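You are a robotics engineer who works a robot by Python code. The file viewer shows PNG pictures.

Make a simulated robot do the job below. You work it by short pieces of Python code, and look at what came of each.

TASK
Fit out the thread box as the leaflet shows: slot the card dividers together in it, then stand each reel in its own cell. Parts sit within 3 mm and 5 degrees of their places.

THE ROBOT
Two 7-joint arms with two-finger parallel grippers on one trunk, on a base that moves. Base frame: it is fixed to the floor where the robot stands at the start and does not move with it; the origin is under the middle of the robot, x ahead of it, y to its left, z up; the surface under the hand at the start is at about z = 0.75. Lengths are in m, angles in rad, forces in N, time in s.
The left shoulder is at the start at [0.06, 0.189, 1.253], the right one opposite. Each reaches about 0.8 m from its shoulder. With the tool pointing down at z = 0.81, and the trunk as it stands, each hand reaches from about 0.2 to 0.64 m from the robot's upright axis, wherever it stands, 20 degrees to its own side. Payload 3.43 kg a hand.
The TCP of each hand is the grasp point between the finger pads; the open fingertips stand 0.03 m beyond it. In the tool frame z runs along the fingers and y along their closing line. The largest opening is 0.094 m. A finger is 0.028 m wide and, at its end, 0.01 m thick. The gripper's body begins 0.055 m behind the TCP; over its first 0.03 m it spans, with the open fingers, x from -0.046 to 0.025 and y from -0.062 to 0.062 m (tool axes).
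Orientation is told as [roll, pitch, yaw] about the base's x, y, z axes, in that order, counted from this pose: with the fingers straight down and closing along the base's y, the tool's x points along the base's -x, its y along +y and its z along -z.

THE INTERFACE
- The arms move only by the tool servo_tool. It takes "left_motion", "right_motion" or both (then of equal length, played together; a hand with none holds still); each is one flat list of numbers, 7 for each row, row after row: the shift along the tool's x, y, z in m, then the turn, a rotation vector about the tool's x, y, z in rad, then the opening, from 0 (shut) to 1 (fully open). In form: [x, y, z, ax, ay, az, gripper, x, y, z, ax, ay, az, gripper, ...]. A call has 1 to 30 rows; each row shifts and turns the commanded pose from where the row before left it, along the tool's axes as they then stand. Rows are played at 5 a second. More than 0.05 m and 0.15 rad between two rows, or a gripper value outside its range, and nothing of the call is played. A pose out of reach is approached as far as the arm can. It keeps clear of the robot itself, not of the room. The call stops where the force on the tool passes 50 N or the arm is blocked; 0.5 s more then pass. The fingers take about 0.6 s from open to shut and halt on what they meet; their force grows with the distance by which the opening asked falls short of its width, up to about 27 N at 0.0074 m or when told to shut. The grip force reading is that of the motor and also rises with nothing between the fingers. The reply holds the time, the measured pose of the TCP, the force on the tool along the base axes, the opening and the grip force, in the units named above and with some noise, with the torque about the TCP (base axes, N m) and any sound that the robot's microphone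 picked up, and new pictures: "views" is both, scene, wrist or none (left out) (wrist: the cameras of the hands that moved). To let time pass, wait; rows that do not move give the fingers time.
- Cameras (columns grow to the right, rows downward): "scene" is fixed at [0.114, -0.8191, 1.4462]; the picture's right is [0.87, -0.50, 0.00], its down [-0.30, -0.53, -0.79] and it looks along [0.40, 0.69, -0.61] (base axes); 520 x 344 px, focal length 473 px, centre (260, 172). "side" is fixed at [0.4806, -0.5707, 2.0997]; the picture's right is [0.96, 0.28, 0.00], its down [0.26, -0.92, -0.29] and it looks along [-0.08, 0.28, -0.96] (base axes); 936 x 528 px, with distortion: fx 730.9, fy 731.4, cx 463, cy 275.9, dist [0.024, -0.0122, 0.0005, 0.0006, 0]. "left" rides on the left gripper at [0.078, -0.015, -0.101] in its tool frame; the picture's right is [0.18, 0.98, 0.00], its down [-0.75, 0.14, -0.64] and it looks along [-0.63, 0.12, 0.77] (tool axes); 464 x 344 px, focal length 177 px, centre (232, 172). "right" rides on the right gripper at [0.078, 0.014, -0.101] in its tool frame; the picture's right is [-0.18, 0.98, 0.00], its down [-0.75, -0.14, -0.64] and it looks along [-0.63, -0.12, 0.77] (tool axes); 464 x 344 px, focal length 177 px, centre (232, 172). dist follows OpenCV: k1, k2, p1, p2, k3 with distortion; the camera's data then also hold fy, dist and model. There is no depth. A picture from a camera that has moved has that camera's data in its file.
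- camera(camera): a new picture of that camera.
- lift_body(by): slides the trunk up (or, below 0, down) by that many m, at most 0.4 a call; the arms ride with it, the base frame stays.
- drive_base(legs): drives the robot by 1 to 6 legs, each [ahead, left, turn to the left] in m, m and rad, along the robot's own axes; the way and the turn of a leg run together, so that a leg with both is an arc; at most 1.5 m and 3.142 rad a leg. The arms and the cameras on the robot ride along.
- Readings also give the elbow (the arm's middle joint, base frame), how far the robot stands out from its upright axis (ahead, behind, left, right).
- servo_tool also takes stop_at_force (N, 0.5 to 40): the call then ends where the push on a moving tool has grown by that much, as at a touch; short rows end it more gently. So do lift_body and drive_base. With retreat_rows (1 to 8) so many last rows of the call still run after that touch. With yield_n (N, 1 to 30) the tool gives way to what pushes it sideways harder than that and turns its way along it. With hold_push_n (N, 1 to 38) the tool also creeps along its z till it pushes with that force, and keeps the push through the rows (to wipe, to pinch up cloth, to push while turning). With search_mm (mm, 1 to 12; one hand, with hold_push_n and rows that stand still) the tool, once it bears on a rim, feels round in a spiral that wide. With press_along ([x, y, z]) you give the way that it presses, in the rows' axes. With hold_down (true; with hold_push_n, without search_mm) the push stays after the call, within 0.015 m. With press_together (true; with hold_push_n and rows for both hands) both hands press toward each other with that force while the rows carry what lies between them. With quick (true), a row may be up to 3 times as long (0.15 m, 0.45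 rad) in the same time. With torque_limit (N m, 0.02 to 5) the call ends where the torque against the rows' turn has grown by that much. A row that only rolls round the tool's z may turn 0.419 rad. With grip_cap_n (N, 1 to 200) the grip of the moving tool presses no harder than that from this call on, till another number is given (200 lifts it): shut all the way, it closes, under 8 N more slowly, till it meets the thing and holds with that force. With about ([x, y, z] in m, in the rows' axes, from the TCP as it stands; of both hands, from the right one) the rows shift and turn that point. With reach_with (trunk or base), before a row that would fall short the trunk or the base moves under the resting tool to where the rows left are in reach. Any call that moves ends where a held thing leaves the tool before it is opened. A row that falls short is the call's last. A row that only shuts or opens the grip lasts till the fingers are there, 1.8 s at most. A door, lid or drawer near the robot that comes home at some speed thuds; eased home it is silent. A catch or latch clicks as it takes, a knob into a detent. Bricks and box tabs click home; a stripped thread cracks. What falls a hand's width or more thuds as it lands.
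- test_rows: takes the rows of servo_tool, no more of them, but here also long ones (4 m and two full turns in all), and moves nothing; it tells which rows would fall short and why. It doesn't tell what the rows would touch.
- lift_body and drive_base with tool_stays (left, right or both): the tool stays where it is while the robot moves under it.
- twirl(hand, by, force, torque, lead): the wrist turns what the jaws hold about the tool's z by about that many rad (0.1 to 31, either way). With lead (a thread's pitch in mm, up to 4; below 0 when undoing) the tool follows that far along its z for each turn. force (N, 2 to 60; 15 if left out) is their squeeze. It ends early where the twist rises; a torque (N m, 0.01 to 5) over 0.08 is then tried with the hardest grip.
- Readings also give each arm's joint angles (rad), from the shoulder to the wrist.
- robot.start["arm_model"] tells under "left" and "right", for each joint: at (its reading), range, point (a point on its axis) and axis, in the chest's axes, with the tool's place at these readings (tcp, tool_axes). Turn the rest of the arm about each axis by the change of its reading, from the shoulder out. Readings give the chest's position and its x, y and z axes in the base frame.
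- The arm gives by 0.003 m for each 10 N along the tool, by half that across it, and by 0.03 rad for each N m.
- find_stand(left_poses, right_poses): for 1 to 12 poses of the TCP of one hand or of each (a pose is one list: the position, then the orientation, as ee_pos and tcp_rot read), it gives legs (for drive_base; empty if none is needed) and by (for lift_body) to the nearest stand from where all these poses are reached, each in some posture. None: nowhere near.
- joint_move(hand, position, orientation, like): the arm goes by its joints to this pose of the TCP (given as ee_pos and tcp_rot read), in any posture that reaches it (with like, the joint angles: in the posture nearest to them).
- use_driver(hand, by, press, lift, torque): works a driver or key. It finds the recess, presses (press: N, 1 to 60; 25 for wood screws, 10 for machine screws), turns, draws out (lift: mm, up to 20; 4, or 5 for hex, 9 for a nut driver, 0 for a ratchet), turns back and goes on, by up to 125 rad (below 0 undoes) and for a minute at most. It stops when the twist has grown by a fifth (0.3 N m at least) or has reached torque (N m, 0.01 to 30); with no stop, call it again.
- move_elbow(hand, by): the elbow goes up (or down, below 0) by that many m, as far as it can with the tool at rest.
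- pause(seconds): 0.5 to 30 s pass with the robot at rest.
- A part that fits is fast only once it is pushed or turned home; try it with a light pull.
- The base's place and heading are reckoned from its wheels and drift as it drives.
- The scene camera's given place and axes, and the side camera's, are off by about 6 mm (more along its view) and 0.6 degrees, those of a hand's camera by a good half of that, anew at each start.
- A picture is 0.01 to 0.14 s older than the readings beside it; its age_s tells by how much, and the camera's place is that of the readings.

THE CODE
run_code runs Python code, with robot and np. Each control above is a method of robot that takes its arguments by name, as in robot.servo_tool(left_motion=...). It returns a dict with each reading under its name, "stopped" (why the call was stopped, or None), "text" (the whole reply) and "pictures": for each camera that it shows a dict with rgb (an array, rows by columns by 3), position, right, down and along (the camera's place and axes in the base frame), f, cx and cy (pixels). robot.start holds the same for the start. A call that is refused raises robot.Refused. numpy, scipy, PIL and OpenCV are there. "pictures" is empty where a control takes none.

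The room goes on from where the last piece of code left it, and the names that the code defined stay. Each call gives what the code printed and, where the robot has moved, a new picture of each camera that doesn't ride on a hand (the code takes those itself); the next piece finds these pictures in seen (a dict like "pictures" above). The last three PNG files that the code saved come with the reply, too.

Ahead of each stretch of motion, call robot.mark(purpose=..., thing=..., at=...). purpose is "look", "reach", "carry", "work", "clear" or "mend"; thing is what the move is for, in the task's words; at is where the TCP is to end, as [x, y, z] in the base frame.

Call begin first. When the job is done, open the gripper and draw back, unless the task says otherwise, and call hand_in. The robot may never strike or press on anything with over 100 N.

Request:
begin()

```text
The code runs in /workdir/runs/start0.
clock: 0.0
left_ee_pos: [0.4114, 0.0372, 1.0819]
left_tcp_rot: [0.0, 0.001, -0.001]
left_contact_force: [-0.7, 0.8, 0.7]
left_wrist_torque: [-0.03, -0.02, 0.0]
left_finger_gap: 0.0941
left_gripper_force: 0.0
left_joint angles: [-0.401, 0.422, 0.33, 1.785, 0.0, 0.604, 0.403]
left_elbow: [0.2451, 0.1137, 1.4886]
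right_ee_pos: [0.3112, -0.2718, 1.0095]
right_tcp_rot: [0.001, -0.001, 0.001]
right_contact_force: [0.2, -0.4, -0.2]
right_wrist_torque: [-0.07, 0.02, -0.01]
right_finger_gap: 0.094
right_gripper_force: 0.0
right_joint angles: [0.318, 0.143, 0.822, 1.963, 0.0, 0.213, -0.318]
right_elbow: [0.224, -0.2444, 1.4744]
trunk travel left (down, up): [-0.825, 0.165]
robot x, y, heading: [0.0023, 0.0006, 0.0]
stands out: [0.465, 0.23, 0.274, 0.334]
chest position: [0.0011, -0.0008, 1.2528]
chest axes: [[1.0, 0.0, -0.0013], [0.0, 1.0, 0.0007], [0.0013, -0.0007, 1.0]]
at 0 s; pictures: scene, side
```

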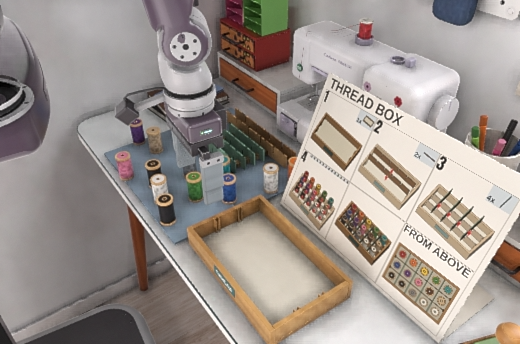

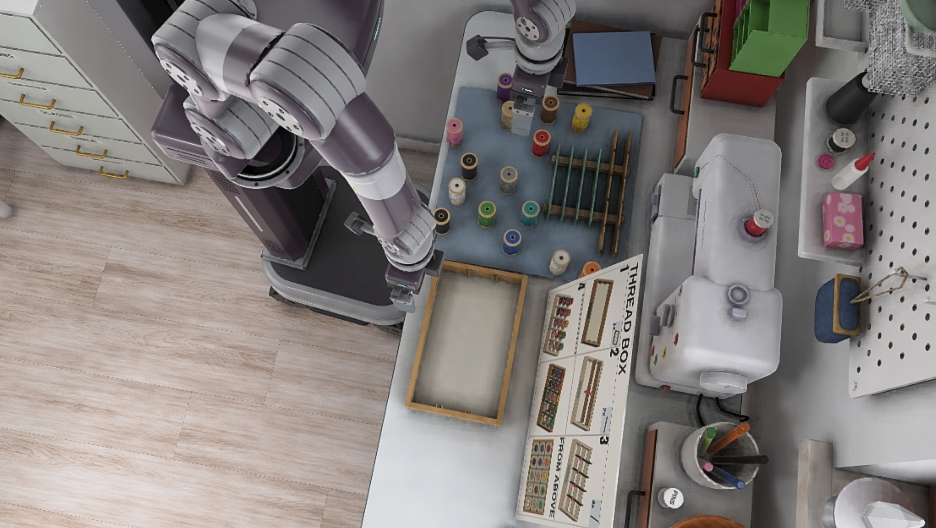

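```python
import numpy as np, cv2
from PIL import Image
print(robot.start.keys())
P={}
for c in ['scene','side','left','right']:
    r=robot.camera(camera=c)
    P[c]=r['pictures'][c]
    print(c,{k:(v if k!='rgb' else v.shape) for k,v in P[c].items()})
    Image.fromarray(P[c]['rgb']).save(f'p0_{c}.png')
def crop(img,x0,y0,x1,y1,s,name):
    a=img[y0:y1,x0:x1]
    a=cv2.resize(a,None,fx=s,fy=s,interpolation=cv2.INTER_CUBIC)
    Image.fromarray(a).save(name)
crop(P['scene']['rgb'],270,60,520,344,4,'a.png')
crop(P['left']['rgb'],0,0,464,344,2,'b.png')
crop(P['right']['rgb'],0,0,464,344,2,'c.png')
print(robot.start['arm_model'])
```

```text
dict_keys(['stopped', 'text', 'clock', 'left_ee_pos', 'left_tcp_rot', 'left_contact_force', 'left_wrist_torque', 'left_finger_gap', 'left_gripper_force', 'left_joint angles', 'left_elbow', 'right_ee_pos', 'right_tcp_rot', 'right_contact_force', 'right_wrist_torque', 'right_finger_gap', 'right_gripper_force', 'right_joint angles', 'right_elbow', 'trunk travel left (down, up)', 'robot x, y, heading', 'stands out', 'chest position', 'chest axes', 'pictures', 'arm_model'])
scene {'position': array([ 0.114 , -0.8191,  1.4462]), 'right': array([ 0.867 , -0.4983,  0.    ]), 'down': array([-0.3025, -0.5263, -0.7947]), 'along': array([ 0.396,  0.689, -0.607]), 'f': 472.6, 'cx': 260.0, 'cy': 172.0, 'age_s': 0.106, 'rgb': (344, 520, 3)}
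side {'position': array([ 0.4806, -0.5707,  2.0997]), 'right': array([0.961 , 0.2767, 0.    ]), 'down': array([ 0.2647, -0.9192, -0.2916]), 'along': array([-0.0807,  0.2802, -0.9565]), 'f': 730.9, 'cx': 463.0, 'cy': 275.9, 'fy': 731.4, 'dist': array([ 0.024 , -0.0122,  0.0005,  0.0006,  0.    ]), 'model': 'radial', 'age_s': 0.109, 'rgb': (528, 936, 3)}
left {'position': array([0.3334, 0.024 , 1.1841]), 'right': array([-0.186 ,  0.9825,  0.0016]), 'down': array([0.7536, 0.1416, 0.6419]), 'along': array([ 0.6306,  0.1206, -0.7668]), 'f': 177.1, 'cx': 232.0, 'cy': 172.0, 'age_s': 0.115, 'rgb': (344, 464, 3)}
right {'position': array([ 0.2345, -0.2567,  1.1096]), 'right': array([1.838e-01, 9.829e-01, 1.000e-04]), 'down': array([ 0.7538, -0.141 ,  0.6419]), 'along': array([ 0.631 , -0.1179, -0.7668]), 'f': 177.1, 'cx': 232.0, 'cy': 172.0, 'age_s': 0.117, 'rgb': (344, 464, 3)}
{'left': {'at': [-0.40212, 0.42167, 0.33039, 1.78547, -0.00035, 0.60388, 0.4023], 'range': [[-2.25147, 2.25147], [-0.31416, 2.70526], [-0.45379, 1.65806], [0.03491, 2.56563], [-2.86234, 2.86234], [-2.00713, 0.95993], [-3.00197, 3.00197]], 'point': [[0.0585, 0.1896, -0.0997], [0.0583, 0.1897, 0.0003], [0.1179, 0.1644, 0.1453], [0.2409, 0.1121, 0.2377], [0.3125, 0.0816, 0.1863], [0.4088, 0.0406, 0.0351], [0.4089, 0.0406, -0.0349]], 'axis': [[-0.0013, 0.0007, 1.0], [0.3914, 0.9202, -0.0001], [0.3914, 0.9202, -0.0001], [0.3914, 0.9202, -0.0001], [-0.5238, 0.2229, 0.8222], [0.3917, 0.9201, 0.0001], [-0.0017, 0.0006, 1.0]], 'slides': [False, False, False, False, False, False, False], 'tcp': [0.4092, 0.0405, -0.1699], 'tool_axes': [[-1.0, 0.0001, -0.0017], [0.0001, 1.0, -0.0006], [0.0017, -0.0006, -1.0]]}, 'right': {'at': [0.31765, 0.14259, 0.82275, 1.96367, 0.00052, 0.21223, -0.31835], 'range': [[-2.25147, 2.25147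], [-0.31416, 2.70526], [-0.45379, 1.65806], [0.03491, 2.56563], [-2.86234, 2.86234], [-2.00713, 0.95993], [-3.00197, 3.00197]], 'point': [[0.0585, -0.188, -0.0994], [0.0583, -0.188, 0.0006], [0.0795, -0.1949, 0.1578], [0.2222, -0.2418, 0.2199], [0.2719, -0.2581, 0.1427], [0.309, -0.2704, -0.0371], [0.3091, -0.2704, -0.1071]], 'axis': [[0.0013, -0.0007, -1.0], [0.3124, 0.95, -0.0002], [0.3124, 0.95, -0.0002], [0.3124, 0.95, -0.0002], [0.2018, -0.0666, -0.9772], [0.3129, 0.9498, -0.0001], [0.0018, -0.0007, -1.0]], 'slides': [False, False, False, False, False, False, False], 'tcp': [0.3094, -0.2705, -0.2421], 'tool_axes': [[-1.0, -0.0001, -0.0018], [-0.0001, 1.0, -0.0007], [0.0018, -0.0007, -1.0]]}}
at 0 s; pictures: a.png, b.png, c.png
```

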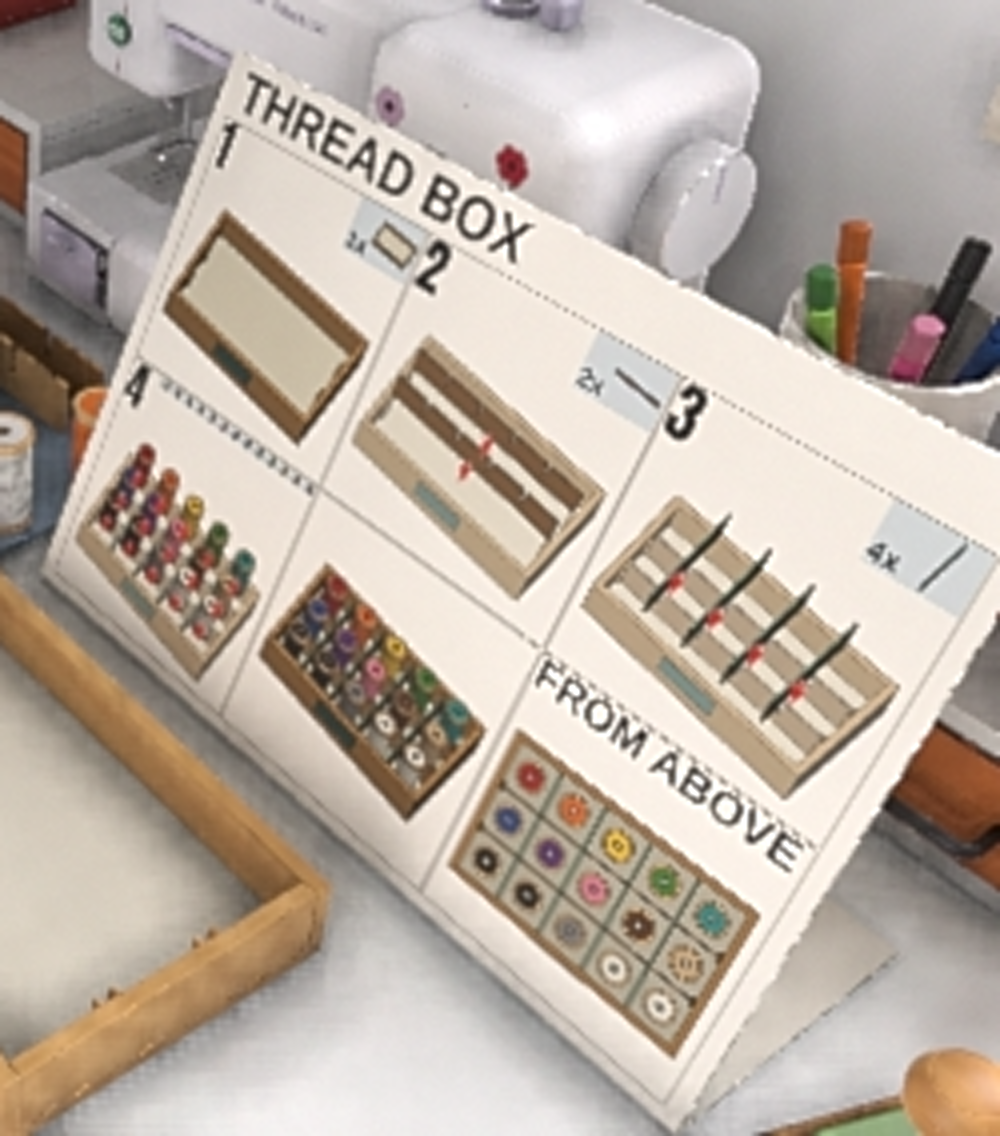

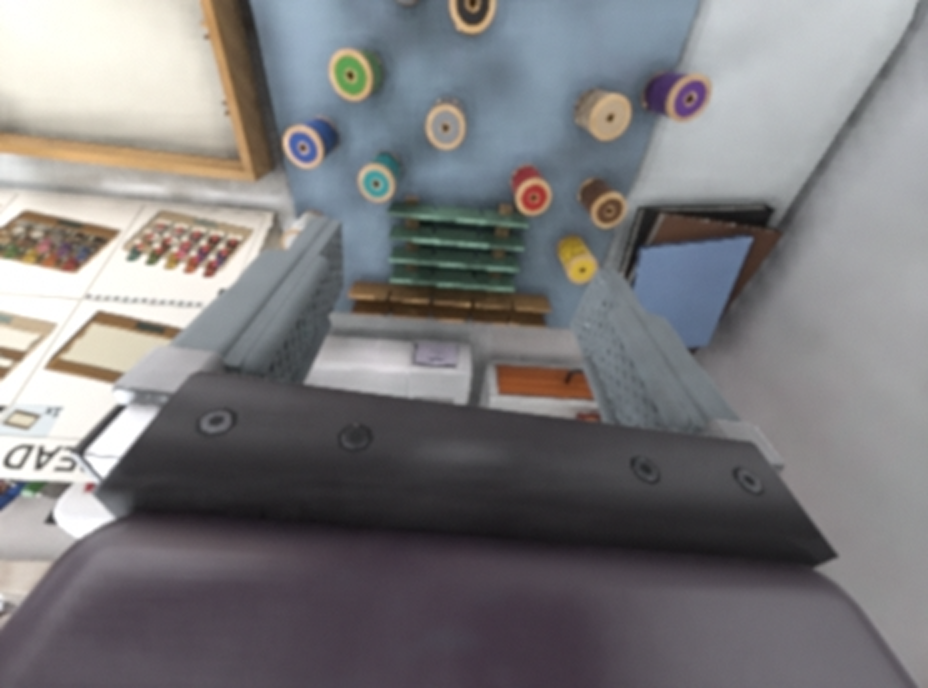

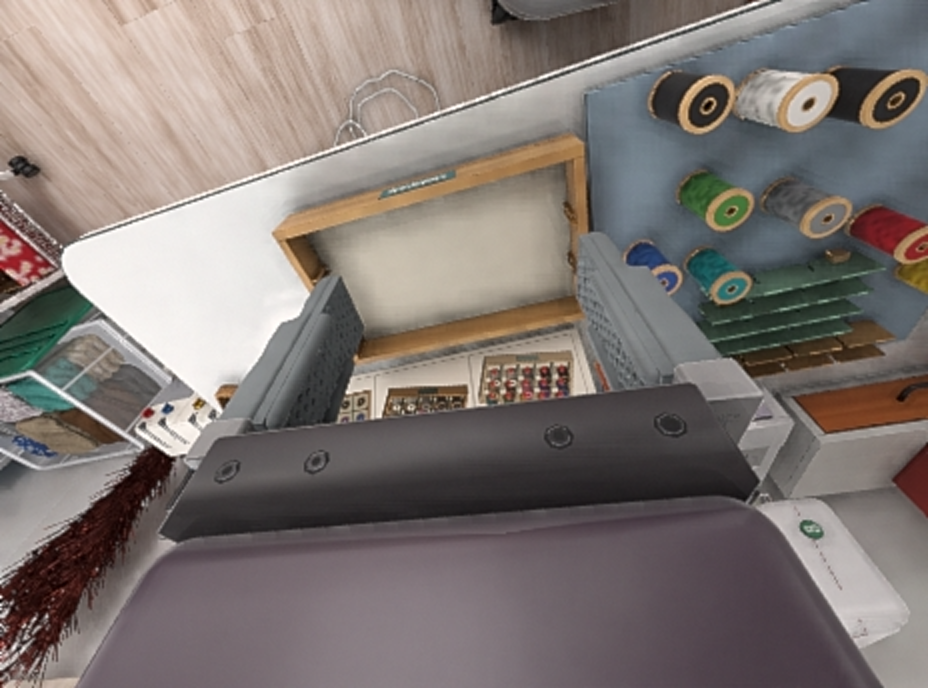

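```python
crop(P['side']['rgb'],420,60,660,300,5,'a.png')
crop(P['side']['rgb'],390,240,660,528,4,'b.png')
crop(P['scene']['rgb'],100,90,360,344,4,'c.png')
```

```text
at 0 s; pictures: a.png, b.png, c.png
```

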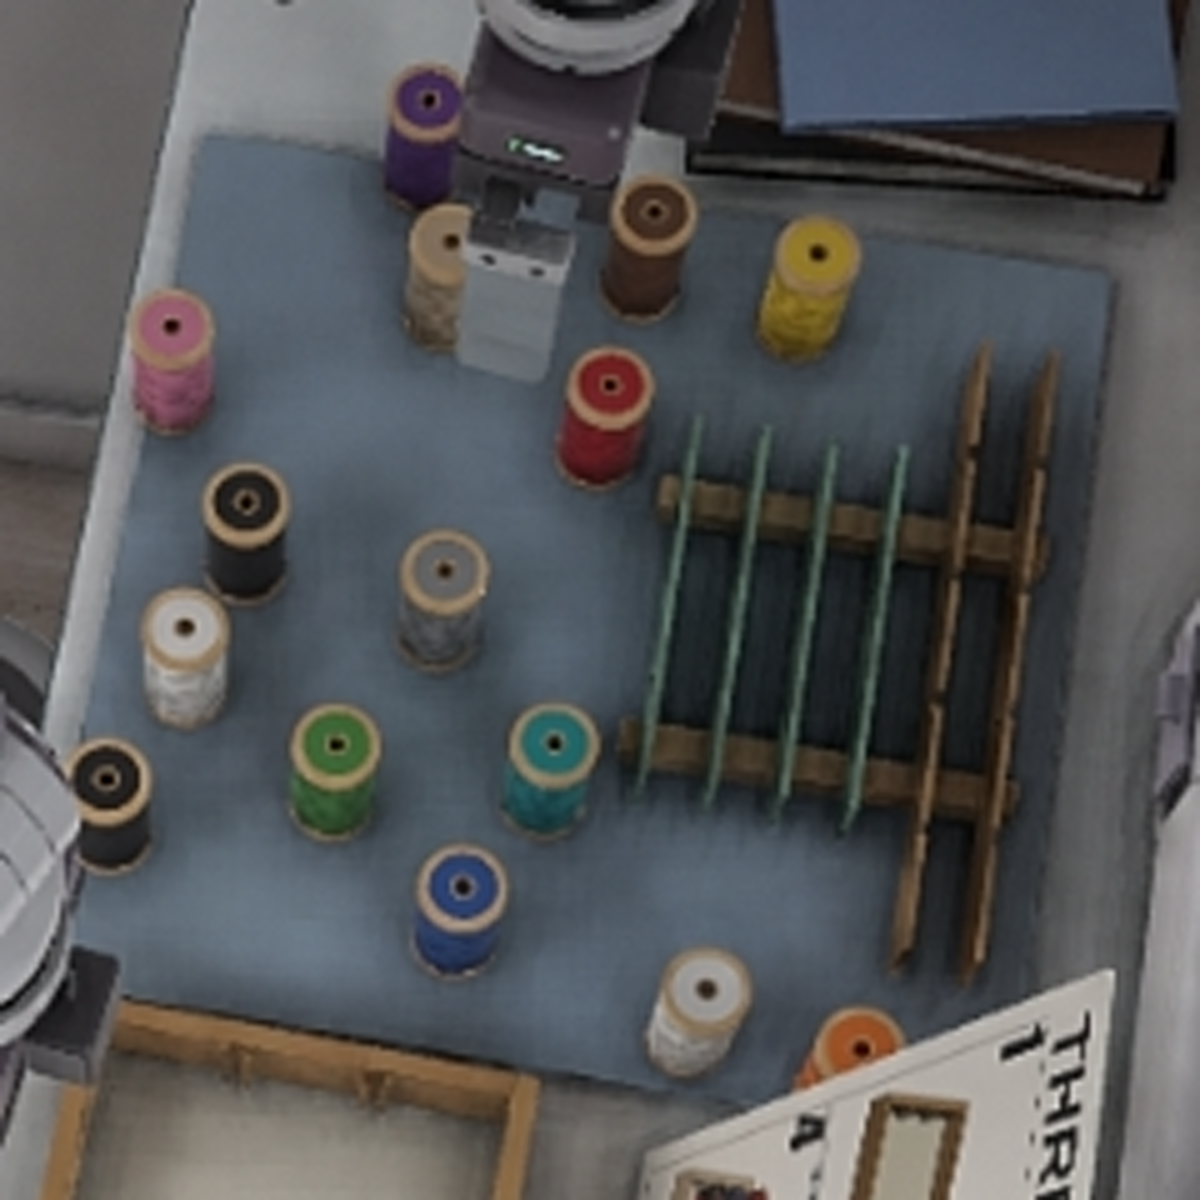

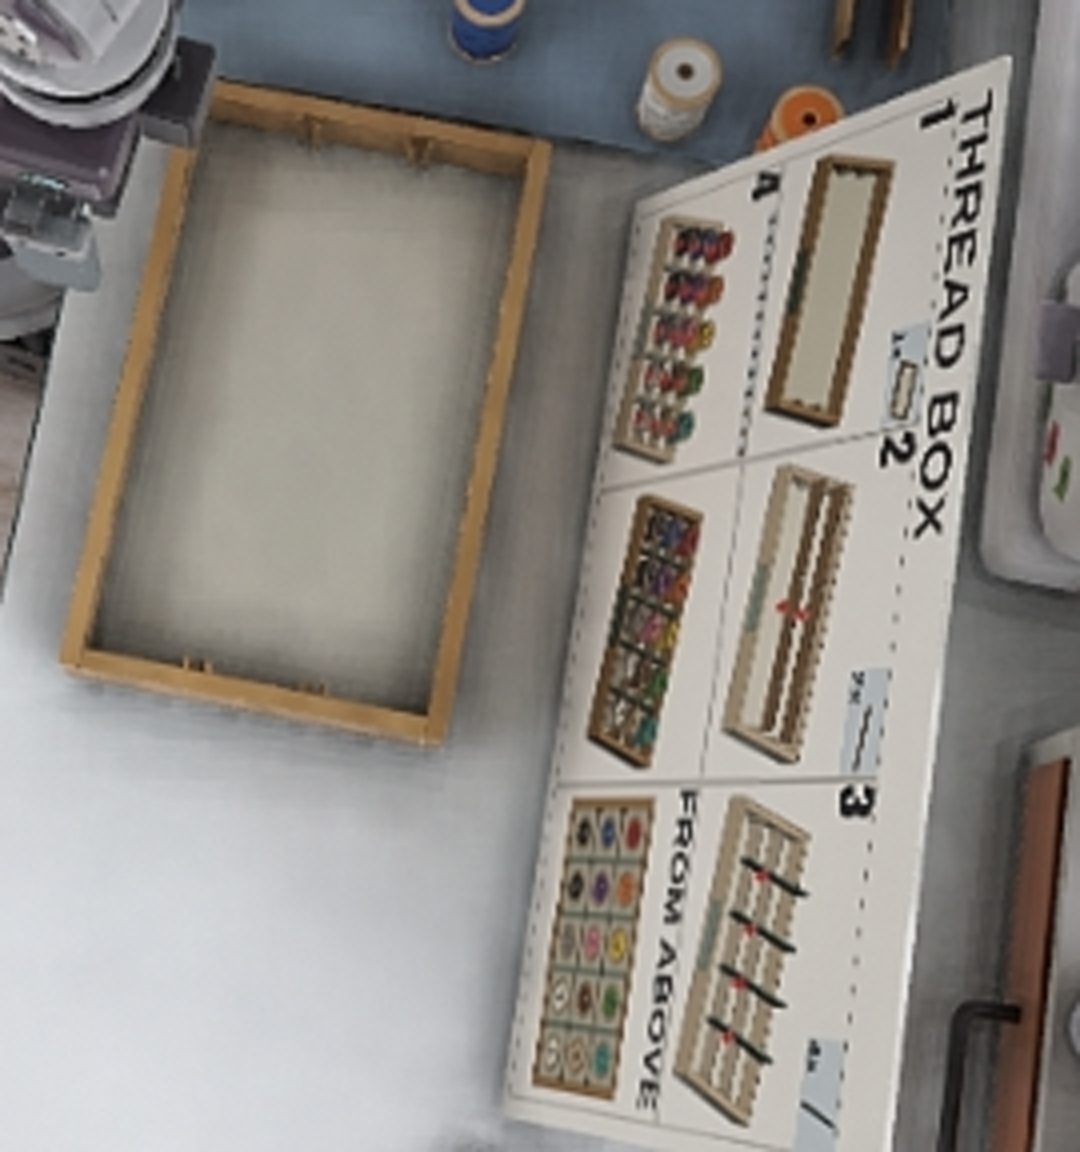

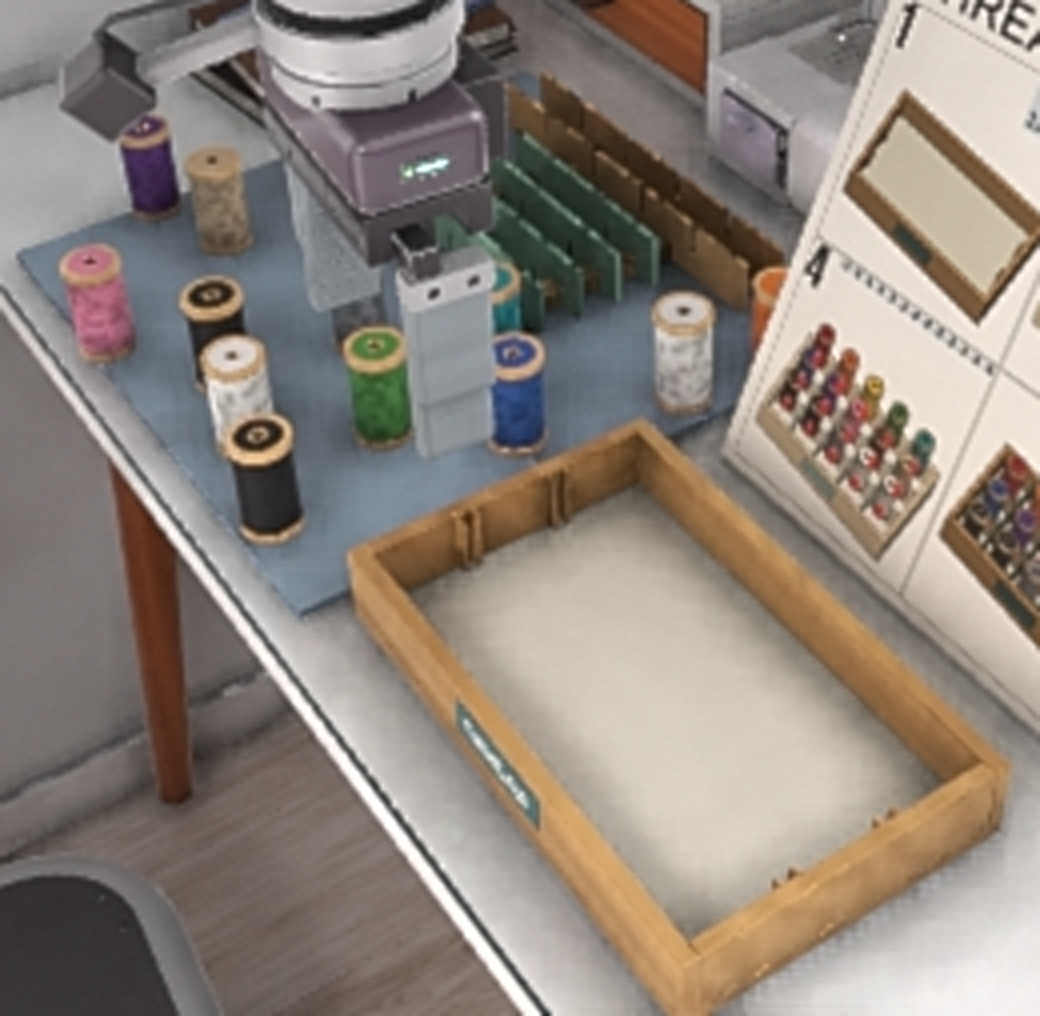

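```python
from scipy.spatial.transform import Rotation as Rot
from scipy.optimize import least_squares
def grab(c,n=6):
    ims=[];ps=[]
    for i in range(n):
        r=robot.camera(camera=c); p=r['pictures'][c]; ims.append(p['rgb'].astype(np.float32)); ps.append((p,r))
    p=dict(ps[-1][0]); p['rgb']=np.clip(np.mean(ims,0)+.5,0,255).astype(np.uint8); p['f32']=np.mean(ims,0)
    for k in ['position','right','down','along']:
        p[k]=np.mean([q[0][k] for q in ps],0)
    p['name']=c
    if c in('left','right'):
        try:
            p['tcp']=np.mean([q[1][c+'_ee_pos'] for q in ps],0); p['rot']=np.mean([q[1][c+'_tcp_rot'] for q in ps],0)
        except Exception as e: print('no pose',e)
    return p
r=robot.camera(camera='left'); print(r.keys()); print(r['text'])
A0={c:grab(c) for c in ['scene','side','left','right']}
for c in A0: Image.fromarray(A0[c]['rgb']).save(f'A0_{c}.png')
print(np.std(A0['side']['f32']-P['side']['rgb']), np.std(A0['left']['f32']-P['left']['rgb']))
print(A0['left']['position'],A0['right']['position'])
crop(A0['scene']['rgb'],370,220,480,330,9,'a.png')
crop(A0['side']['rgb'],530,120,650,270,7,'b.png')
crop(A0['left']['rgb'],160,80,300,180,8,'c.png')
```

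```text
dict_keys(['stopped', 'text', 'taken', 'pictures'])
taken
no pose 'left_ee_pos'
no pose 'right_ee_pos'
0.8278176 2.8535836
[0.3334 0.024  1.1841] [ 0.2345 -0.2567  1.1096]
at 0 s; pictures: a.png, b.png, c.png
```

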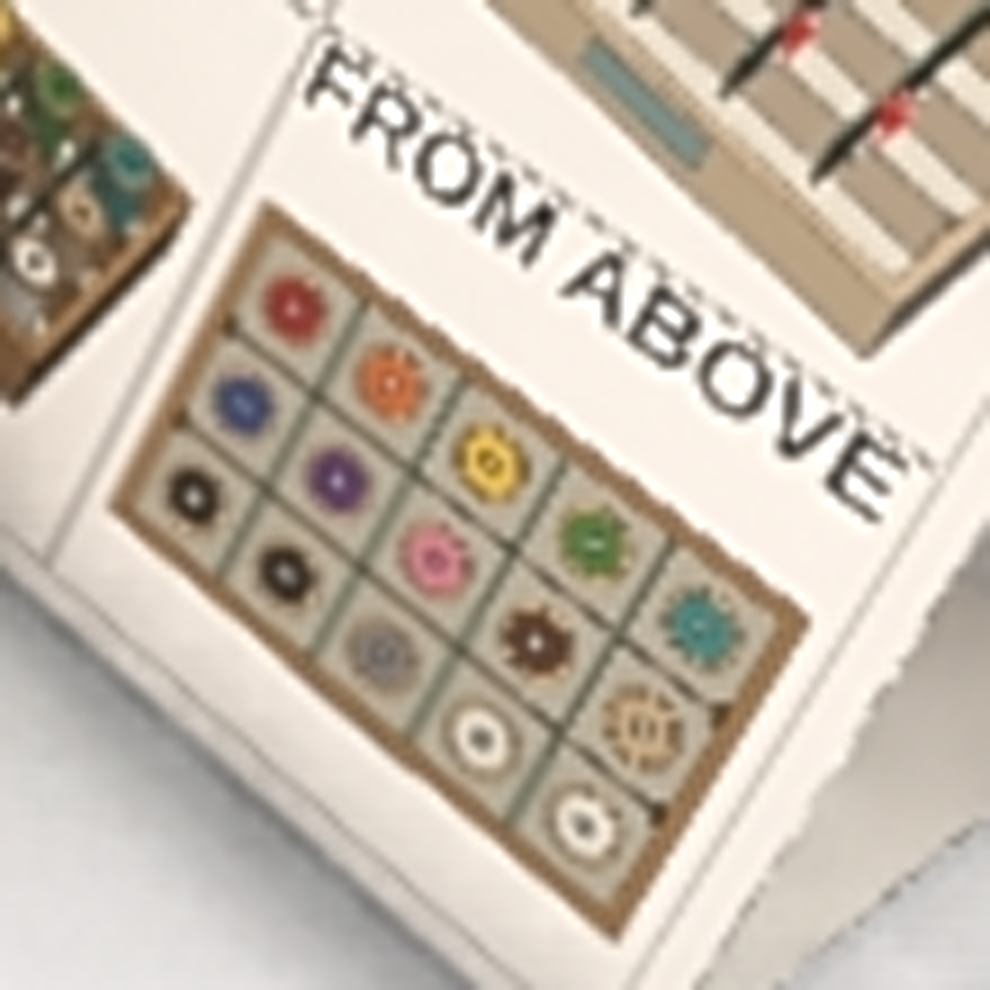

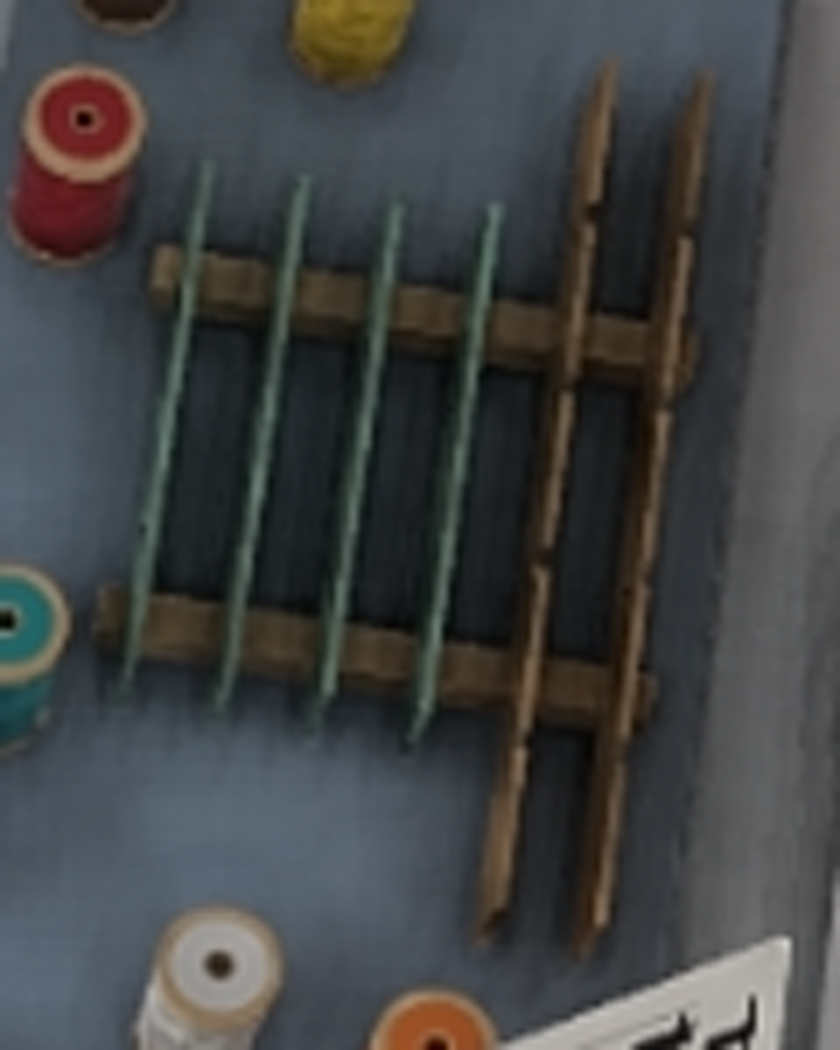

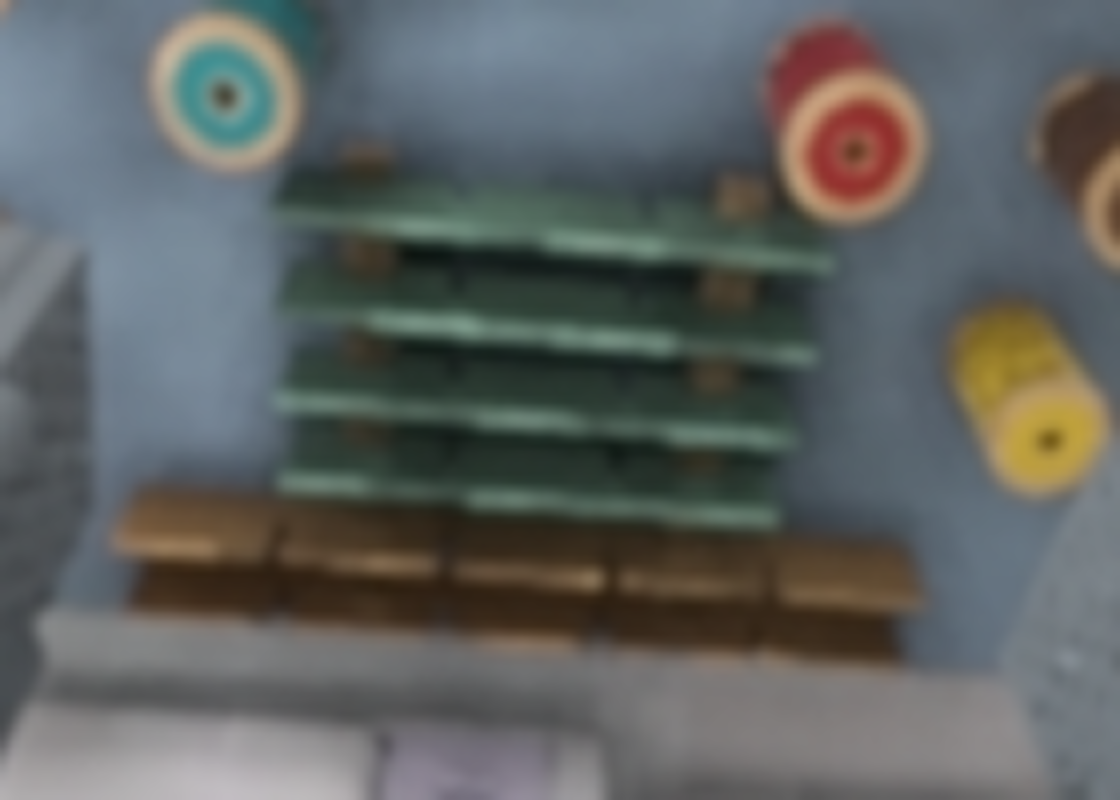

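```python
def camR(p):
    M=np.array([p['right'],p['down'],p['along']]).T
    u,s,vt=np.linalg.svd(M); return u@vt
def proj(p,X,R=None,C=None):
    R=camR(p) if R is None else R; C=p['position'] if C is None else C
    q=(np.atleast_2d(X)-C)@R
    x=q[:,0]/q[:,2]; y=q[:,1]/q[:,2]
    if 'dist' in p:
        k1,k2,p1,p2,k3=p['dist']; r2=x*x+y*y; k=1+k1*r2+k2*r2**2+k3*r2**3
        x,y=x*k+2*p1*x*y+p2*(r2+2*x*x), y*k+p1*(r2+2*y*y)+2*p2*x*y
    o=np.c_[p['f']*x+p['cx'],p.get('fy',p['f'])*y+p['cy']]
    return o if np.ndim(X)>1 else o[0]
def ray(p,uv):
    x=(uv[0]-p['cx'])/p['f']; y=(uv[1]-p['cy'])/p.get('fy',p['f'])
    if 'dist' in p:
        x0,y0=x,y;k1,k2,p1,p2,k3=p['dist']
        for _ in range(8):
            r2=x*x+y*y;k=1+k1*r2+k2*r2**2+k3*r2**3
            x,y=(x0-2*p1*x*y-p2*(r2+2*x*x))/k,(y0-p1*(r2+2*y*y)-2*p2*x*y)/k
    d=camR(p)@np.array([x,y,1.]); return d/np.linalg.norm(d)
def onz(p,uv,z):
    d=ray(p,uv); return p['position']+d*(z-p['position'][2])/d[2]
def tri(obs):
    A=np.zeros((3,3));b=np.zeros(3)
    for p,uv in obs:
        d=ray(p,uv);M=np.eye(3)-np.outer(d,d);A+=M;b+=M@p['position']
    return np.linalg.solve(A,b)
def hole(p,uv,r=2.2):
    g=p['f32'].mean(2)
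    S=8
    u,v=uv
    for it in range(4):
        xs=np.arange(-r,r+1e-6,1/S); X,Y=np.meshgrid(xs,xs)
        pa=cv2.remap(g,(u+X-.5).astype(np.float32),(v+Y-.5).astype(np.float32),cv2.INTER_CUBIC)
        m=X*X+Y*Y<=r*r
        th=pa[m].min()+0.5*(np.percentile(pa[m],80)-pa[m].min())
        w=np.clip(th-pa,0,None)*m
        u+=(w*X).sum()/w.sum(); v+=(w*Y).sum()/w.sum()
    return np.array([u,v])
raw={'side':(420,60,5,dict(purple=(429,99),beige=(452,241),brown=(654,211),yellow=(817,252),pink=(172,326),red=(610,385),black1=(246,501),grey=(445,570),white1=(185,627),green=(336,744),teal=(554,743),black2=(106,778),blue=(463,887),white2=(707,989),orange=(862,1048))),
'scene':(100,90,4,dict(beige=(214,159),pink=(90,261),black1=(212,294),white1=(232,356),black2=(260,434),green=(375,345),blue=(514,352),white2=(683,311))),
'left':(0,0,2,dict(green=(351,74),blue=(303,147),teal=(377,182),grey=(446,127),red=(534,197),brown=(608,209),yellow=(582,270),beige=(611,117),purple=(689,98))),
'right':(0,0,2,dict(black2=(709,105),white1=(810,105),black1=(900,100),green=(733,209),grey=(829,218),teal=(737,287)))}
OB={}
for c,(x0,y0,s,d) in raw.items():
    for k,(u,v) in d.items():
        uv0=np.array([x0+u/s,y0+v/s]); uv=hole(A0[c],uv0,r=1.8 if c!='right' else 2.2)
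        if np.linalg.norm(uv-uv0)>0.8: print('moved',c,k,uv-uv0); uv=uv0
        OB.setdefault(k,{})[c]=uv
for k,d in OB.items():
    if len(d)>1:
        X=tri([(A0[c],uv) for c,uv in d.items()])
        print(k,X.round(4),{c:(proj(A0[c],X)-uv).round(1).tolist() for c,uv in d.items()})
```

```text
moved scene black1 [-0.9048719  -1.74464091]
moved scene black2 [0.46029079 2.89490375]
moved scene blue [-0.57897209  2.25615037]
moved left teal [-0.38997316  0.97853108]
moved left brown [0.45991323 0.97922717]
moved right black1 [-2.35083479  0.46185052]
moved right green [-0.86088143  1.07826451]
moved right teal [-2.68920446  1.13764466]
purple [0.3318 0.2644 0.7415] {'side': [-1.1, 1.0], 'left': [0.8, 1.3]}
beige [0.3654 0.153  0.8327] {'side': [-1.4, -0.0], 'scene': [-3.4, 0.4], 'left': [-3.5, 6.7]}
brown [0.4383 0.2071 0.7943] {'side': [-1.0, 1.4], 'left': [1.1, 1.0]}
yellow [0.5061 0.2011 0.8074] {'side': [-0.3, 0.6], 'left': [0.4, 0.3]}
pink [0.2756 0.087  0.8322] {'side': [1.0, 1.0], 'scene': [-1.2, -0.3]}
red [0.4393 0.1198 0.8089] {'side': [-1.6, 1.2], 'left': [0.9, 1.7]}
black1 [0.321  0.0258 0.8264] {'side': [-0.1, 0.5], 'scene': [-2.7, 1.8], 'right': [0.0, 5.9]}
grey [0.3962 0.0208 0.818 ] {'side': [-2.8, 1.1], 'left': [0.7, 3.9], 'right': [1.0, -0.6]}
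white1 [ 0.3127 -0.0297  0.8242] {'side': [-0.4, 1.0], 'scene': [-2.4, 1.9], 'right': [1.7, 5.2]}
green [ 0.3764 -0.062   0.8262] {'side': [-2.5, 0.7], 'scene': [-4.2, 2.5], 'left': [0.2, 6.8], 'right': [1.2, 3.6]}
teal [ 0.4529 -0.0364  0.8191] {'side': [-3.6, 0.6], 'left': [1.7, 3.2], 'right': [-0.7, 0.5]}
black2 [ 0.3015 -0.099   0.8267] {'side': [-0.7, 1.1], 'scene': [-3.0, 1.8], 'right': [1.2, 6.2]}
blue [ 0.4386 -0.1046  0.8298] {'side': [-1.5, 0.9], 'scene': [-3.9, 1.4], 'left': [0.1, 6.7]}
white2 [ 0.5393 -0.1199  0.8338] {'side': [1.1, 1.6], 'scene': [-1.6, -0.4]}
at 0 s; pictures: none, as the robot has not moved
```

```python
names=list(OB)
cams=['side','scene','left','right']
def adj(p,d):
    q=dict(p); R=camR(p); R2=R@Rot.from_rotvec(d[3:6]).as_matrix()
    q['position']=p['position']+R@d[:3]; q['right'],q['down'],q['along']=R2.T
    return q
SIG={'side':np.r_[.005,.005,.012,[.008]*3],'scene':np.r_[.005,.005,.012,[.008]*3],'left':np.r_[.003,.003,.005,[.005]*3],'right':np.r_[.003,.003,.005,[.005]*3]}
def res(x):
    r=[]
    cs={c:adj(A0[c],x[6*i:6*i+6]) for i,c in enumerate(cams)}
    z=x[24]
    for j,k in enumerate(names):
        X=np.r_[x[25+2*j:27+2*j],z]
        for c,uv in OB[k].items(): r+=list((proj(cs[c],X)-uv)/0.3)
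    for i,c in enumerate(cams): r+=list(x[6*i:6*i+6]/SIG[c])
    return np.array(r)
x0=np.r_[np.zeros(24),0.82,np.concatenate([onz(A0['side'],OB[k]['side'],0.82)[:2] for k in names])]
s=least_squares(res,x0,x_scale=0.01,loss='soft_l1')
x=s.x
for i,c in enumerate(cams): print(c,(x[6*i:6*i+3]*1000).round(1),np.degrees(x[6*i+3:6*i+6]).round(2))
print('z',x[24])
C0={c:adj(A0[c],x[6*i:6*i+6]) for i,c in enumerate(cams)}
for j,k in enumerate(names):
    X=np.r_[x[25+2*j:27+2*j],x[24]]
    print(k,X.round(4),{c:(proj(C0[c],X)-uv).round(1).tolist() for c,uv in OB[k].items()})
```

```text
side [-2.5  1.  -3.2] [-0.02 -0.19  0.17]
scene [-5.8  3.2  1.8] [-0.36 -0.34  0.23]
left [-0.1  0.5  9.4] [-0.04  0.09 -0.19]
right [ 0.3  1.8 -2.7] [-0.08 -0.04 -0.16]
z 0.8218995391369729
purple [0.3367 0.2152 0.8219] {'side': [0.0, -0.1], 'left': [-0.1, -0.0]}
beige [0.3615 0.1568 0.8219] {'side': [-0.0, 0.0], 'scene': [0.1, 0.1], 'left': [0.1, -0.0]}
brown [0.4345 0.19   0.8219] {'side': [-0.3, 0.3], 'left': [0.3, 0.6]}
yellow [0.5011 0.1906 0.8219] {'side': [0.2, -0.1], 'left': [-0.1, -0.3]}
pink [0.2657 0.0911 0.8219] {'side': [0.0, 0.0], 'scene': [-0.0, -0.0]}
red [0.437  0.1129 0.8219] {'side': [0.2, -0.0], 'left': [-0.0, -0.2]}
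black1 [0.3147 0.0276 0.8219] {'side': [0.3, -0.7], 'scene': [-0.1, -0.1], 'right': [-0.7, -0.2]}
grey [0.3957 0.0191 0.8219] {'side': [0.2, 0.2], 'left': [-0.4, 0.1], 'right': [0.5, -0.2]}
white1 [ 0.3066 -0.0307  0.8219] {'side': [-0.1, 0.5], 'scene': [0.6, -0.1], 'right': [0.2, -0.1]}
green [ 0.3738 -0.0606  0.8219] {'side': [-0.2, -0.1], 'scene': [0.0, -0.1], 'left': [0.0, -0.1], 'right': [-0.0, 0.5]}
teal [ 0.4517 -0.0368  0.8219] {'side': [-0.7, -0.8], 'left': [0.1, 0.2], 'right': [-0.8, 0.1]}
black2 [ 0.2952 -0.0981  0.8219] {'side': [-0.0, 0.1], 'scene': [-0.1, 0.2], 'right': [0.2, 0.1]}
blue [ 0.4349 -0.1029  0.8219] {'side': [0.1, 0.1], 'scene': [-0.2, 0.2], 'left': [0.0, 0.1]}
white2 [ 0.5314 -0.117   0.8219] {'side': [-0.0, 0.0], 'scene': [0.0, -0.1]}
orange [ 0.5916 -0.124   0.8219] {'side': [-0.0, -0.0]}
at 0 s; pictures: none, as the robot has not moved
```

```python
REEL={k:np.r_[x[25+2*j:27+2*j],x[24]] for j,k in enumerate(names)}
def zoom(p,x0,y0,x1,y1,s,name,pts=None,lines=None,gain=1.0,grid=10,gamma=1.0):
    src=p['f32'] if 'f32' in p else p['rgb'].astype(np.float32)
    a=src[y0:y1,x0:x1]
    a=cv2.resize(a,None,fx=s,fy=s,interpolation=cv2.INTER_CUBIC)
    a=np.clip(255*(np.clip(a*gain,0,255)/255)**gamma,0,255).astype(np.uint8).copy()
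    if grid:
        for u in range((x0//grid+1)*grid,x1,grid):
            cv2.line(a,(int((u-x0)*s),0),(int((u-x0)*s),8),(255,255,0),1); cv2.putText(a,str(u),(int((u-x0)*s)-12,20),0,0.4,(255,255,0),1)
        for v in range((y0//grid+1)*grid,y1,grid):
            cv2.line(a,(0,int((v-y0)*s)),(8,int((v-y0)*s)),(255,255,0),1); cv2.putText(a,str(v),(10,int((v-y0)*s)+4),0,0.4,(255,255,0),1)
    def T(uv): return (int(round(((uv[0]-x0)*s-.5)*16)),int(round(((uv[1]-y0)*s-.5)*16)))
    for X in (pts if pts is not None else []):
        uv=proj(p,np.array(X)) if len(X)==3 else X
        cv2.circle(a,T(uv),3*16,(255,0,0),1,cv2.LINE_AA,4)
    for L in (lines if lines is not None else []):
        col=L[2] if len(L)>2 else (255,0,255)
        cv2.line(a,T(proj(p,np.array(L[0]))),T(proj(p,np.array(L[1]))),col,1,cv2.LINE_AA,4)
    Image.fromarray(a).save(name)
zoom(C0['side'],395,250,540,435,6,'a.png',gain=1.3)
zoom(C0['scene'],180,185,360,344,6,'b.png')
zoom(C0['right'],125,55,315,195,6,'c.png')
```

```text
at 0 s; pictures: a.png, b.png, c.png
```

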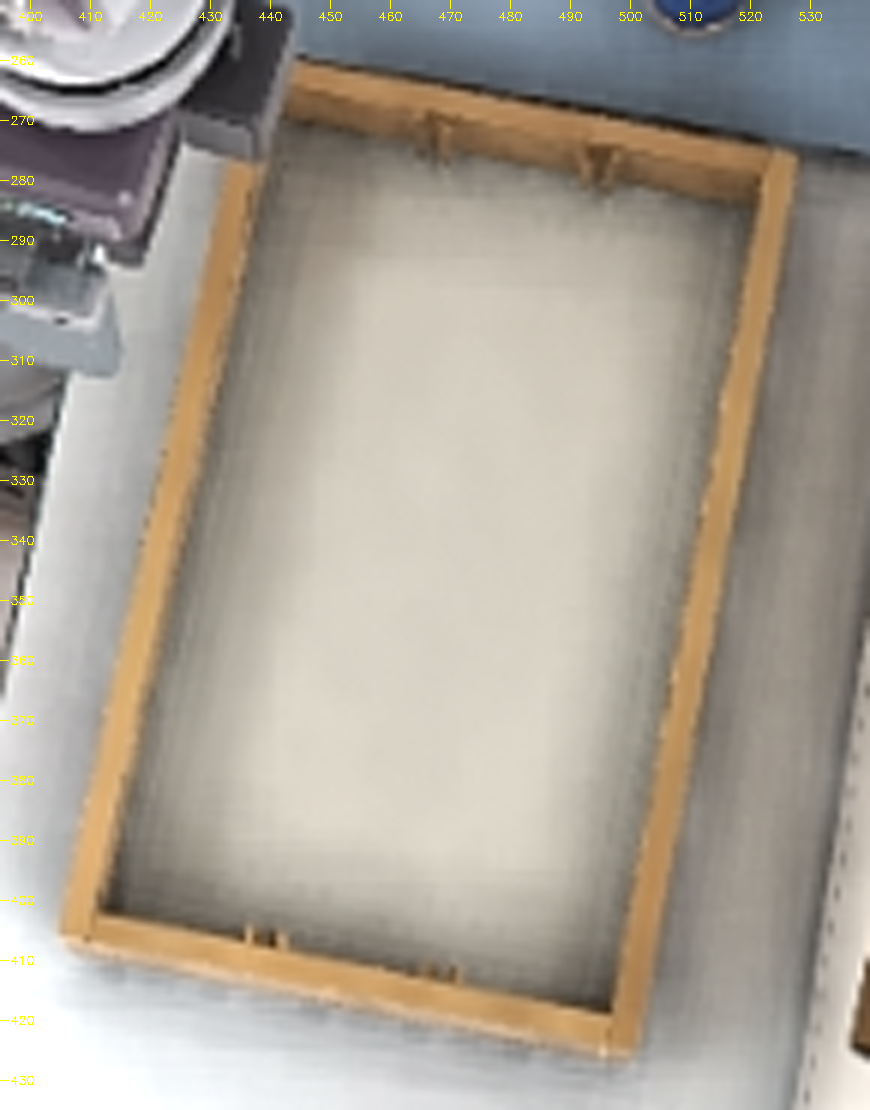

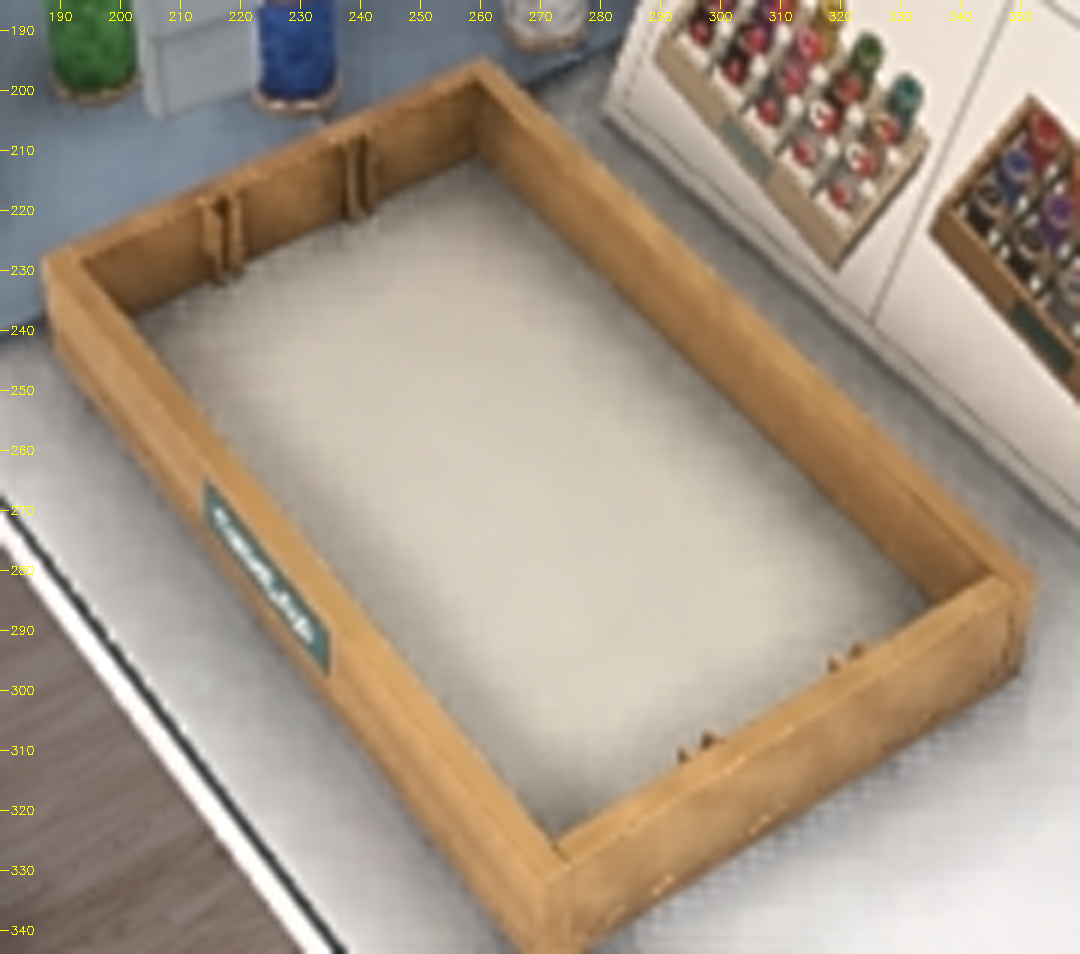

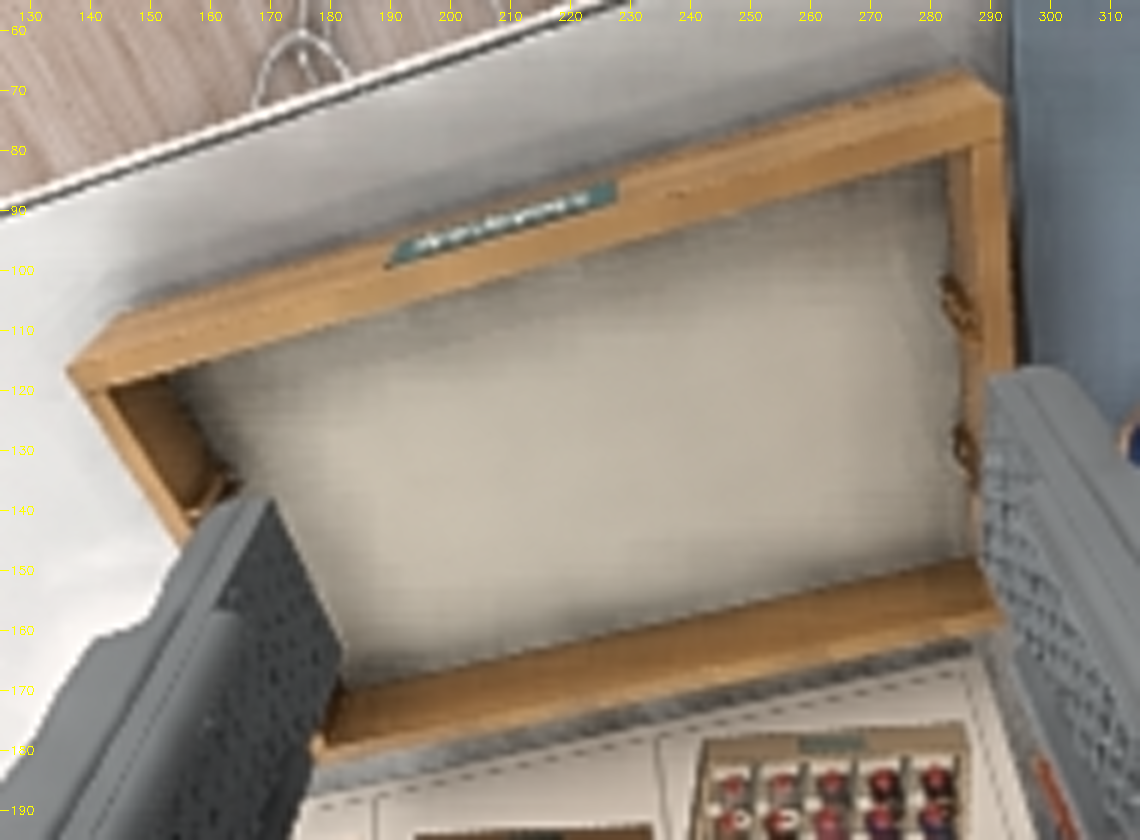

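```python
def zz(x0,y0,s): return lambda u,v: np.array([x0+u/s,y0+v/s])
sd=zz(395,250,6); sc=zz(180,185,6); rt=zz(125,55,6)
cor={'FL_out':{'side':sd(798,153),'scene':sc(484,57)},
     'FR_out':{'side':sd(639,1056),'scene':sc(1037,577)},
     'NR_out':{'side':sd(60,936),'scene':sc(548,882),'right':rt(67,370)},
     'NL_out':{'scene':sc(43,259),'right':rt(1003,103)},
     'FL_in':{'side':sd(762,176),'scene':sc(478,82)},
     'FR_in':{'side':sd(611,1015),'scene':sc(993,575)},
     'NR_in':{'side':sd(99,913),'scene':sc(556,846),'right':rt(104,388)},
     'NL_in':{'scene':sc(80,261),'right':rt(972,147)}}
for k,d in cor.items():
    X=tri([(C0[c],uv) for c,uv in d.items()])
    print(k,X.round(4),{c:(proj(C0[c],X)-uv).round(1).tolist() for c,uv in d.items()})
def vert(p,top,uvb):
    # z on vertical through top that best matches pixel
    zs=np.arange(0.70,0.85,0.0002); e=[np.linalg.norm(proj(p,np.r_[top[:2],z])-uvb) for z in zs]; i=np.argmin(e); return zs[i],e[i]
X=tri([(C0[c],uv) for c,uv in cor['FR_out'].items()]); print('FR bottom',vert(C0['scene'],X,sc(1022,672)))
X=tri([(C0[c],uv) for c,uv in cor['NL_out'].items()]); print('NL bottom',vert(C0['scene'],X,sc(55,345)),vert(C0['right'],X,rt(965,68)))
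X=tri([(C0[c],uv) for c,uv in cor['FL_in'].items()]); print('FL floor',vert(C0['scene'],X,sc(478,155)))
zoom(C0['scene'],205,100,305,200,10,'a.png',gain=1.3,gamma=.8)
zoom(C0['right'],335,110,455,195,10,'b.png',gain=1.3,gamma=.8)
zoom(C0['scene'],110,110,230,235,9,'c.png')
```

```text
FL_out [ 0.481  -0.1592  0.7984] {'side': [0.1, 0.1], 'scene': [-0.1, -0.0]}
FR_out [ 0.5043 -0.438   0.7987] {'side': [-0.2, -0.5], 'scene': [0.5, 0.2]}
NR_out [ 0.3315 -0.4528  0.7999] {'side': [-0.4, 0.3], 'scene': [-0.2, -0.0], 'right': [0.4, 0.4]}
NL_out [ 0.3089 -0.1746  0.7982] {'scene': [0.2, -0.1], 'right': [0.0, -0.2]}
FL_in [ 0.4723 -0.1697  0.7986] {'side': [0.1, 0.2], 'scene': [-0.2, -0.1]}
FR_in [ 0.494  -0.4296  0.7974] {'side': [0.0, 0.0], 'scene': [-0.1, -0.0]}
NR_in [ 0.3396 -0.4441  0.7993] {'side': [-1.0, 0.6], 'scene': [-0.0, -0.3], 'right': [1.0, 0.5]}
NL_in [ 0.3181 -0.1828  0.7995] {'scene': [-0.0, 0.0], 'right': [-0.0, 0.0]}
FR bottom (np.float64(0.7559999999999938), np.float64(0.2888091708282963))
NL bottom (np.float64(0.7583999999999935), np.float64(0.17401890498182393)) (np.float64(0.7531999999999941), np.float64(0.3327546811861399))
FL floor (np.float64(0.7641999999999929), np.float64(0.1114176782942603))
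at 0 s; pictures: a.png, b.png, c.png
```

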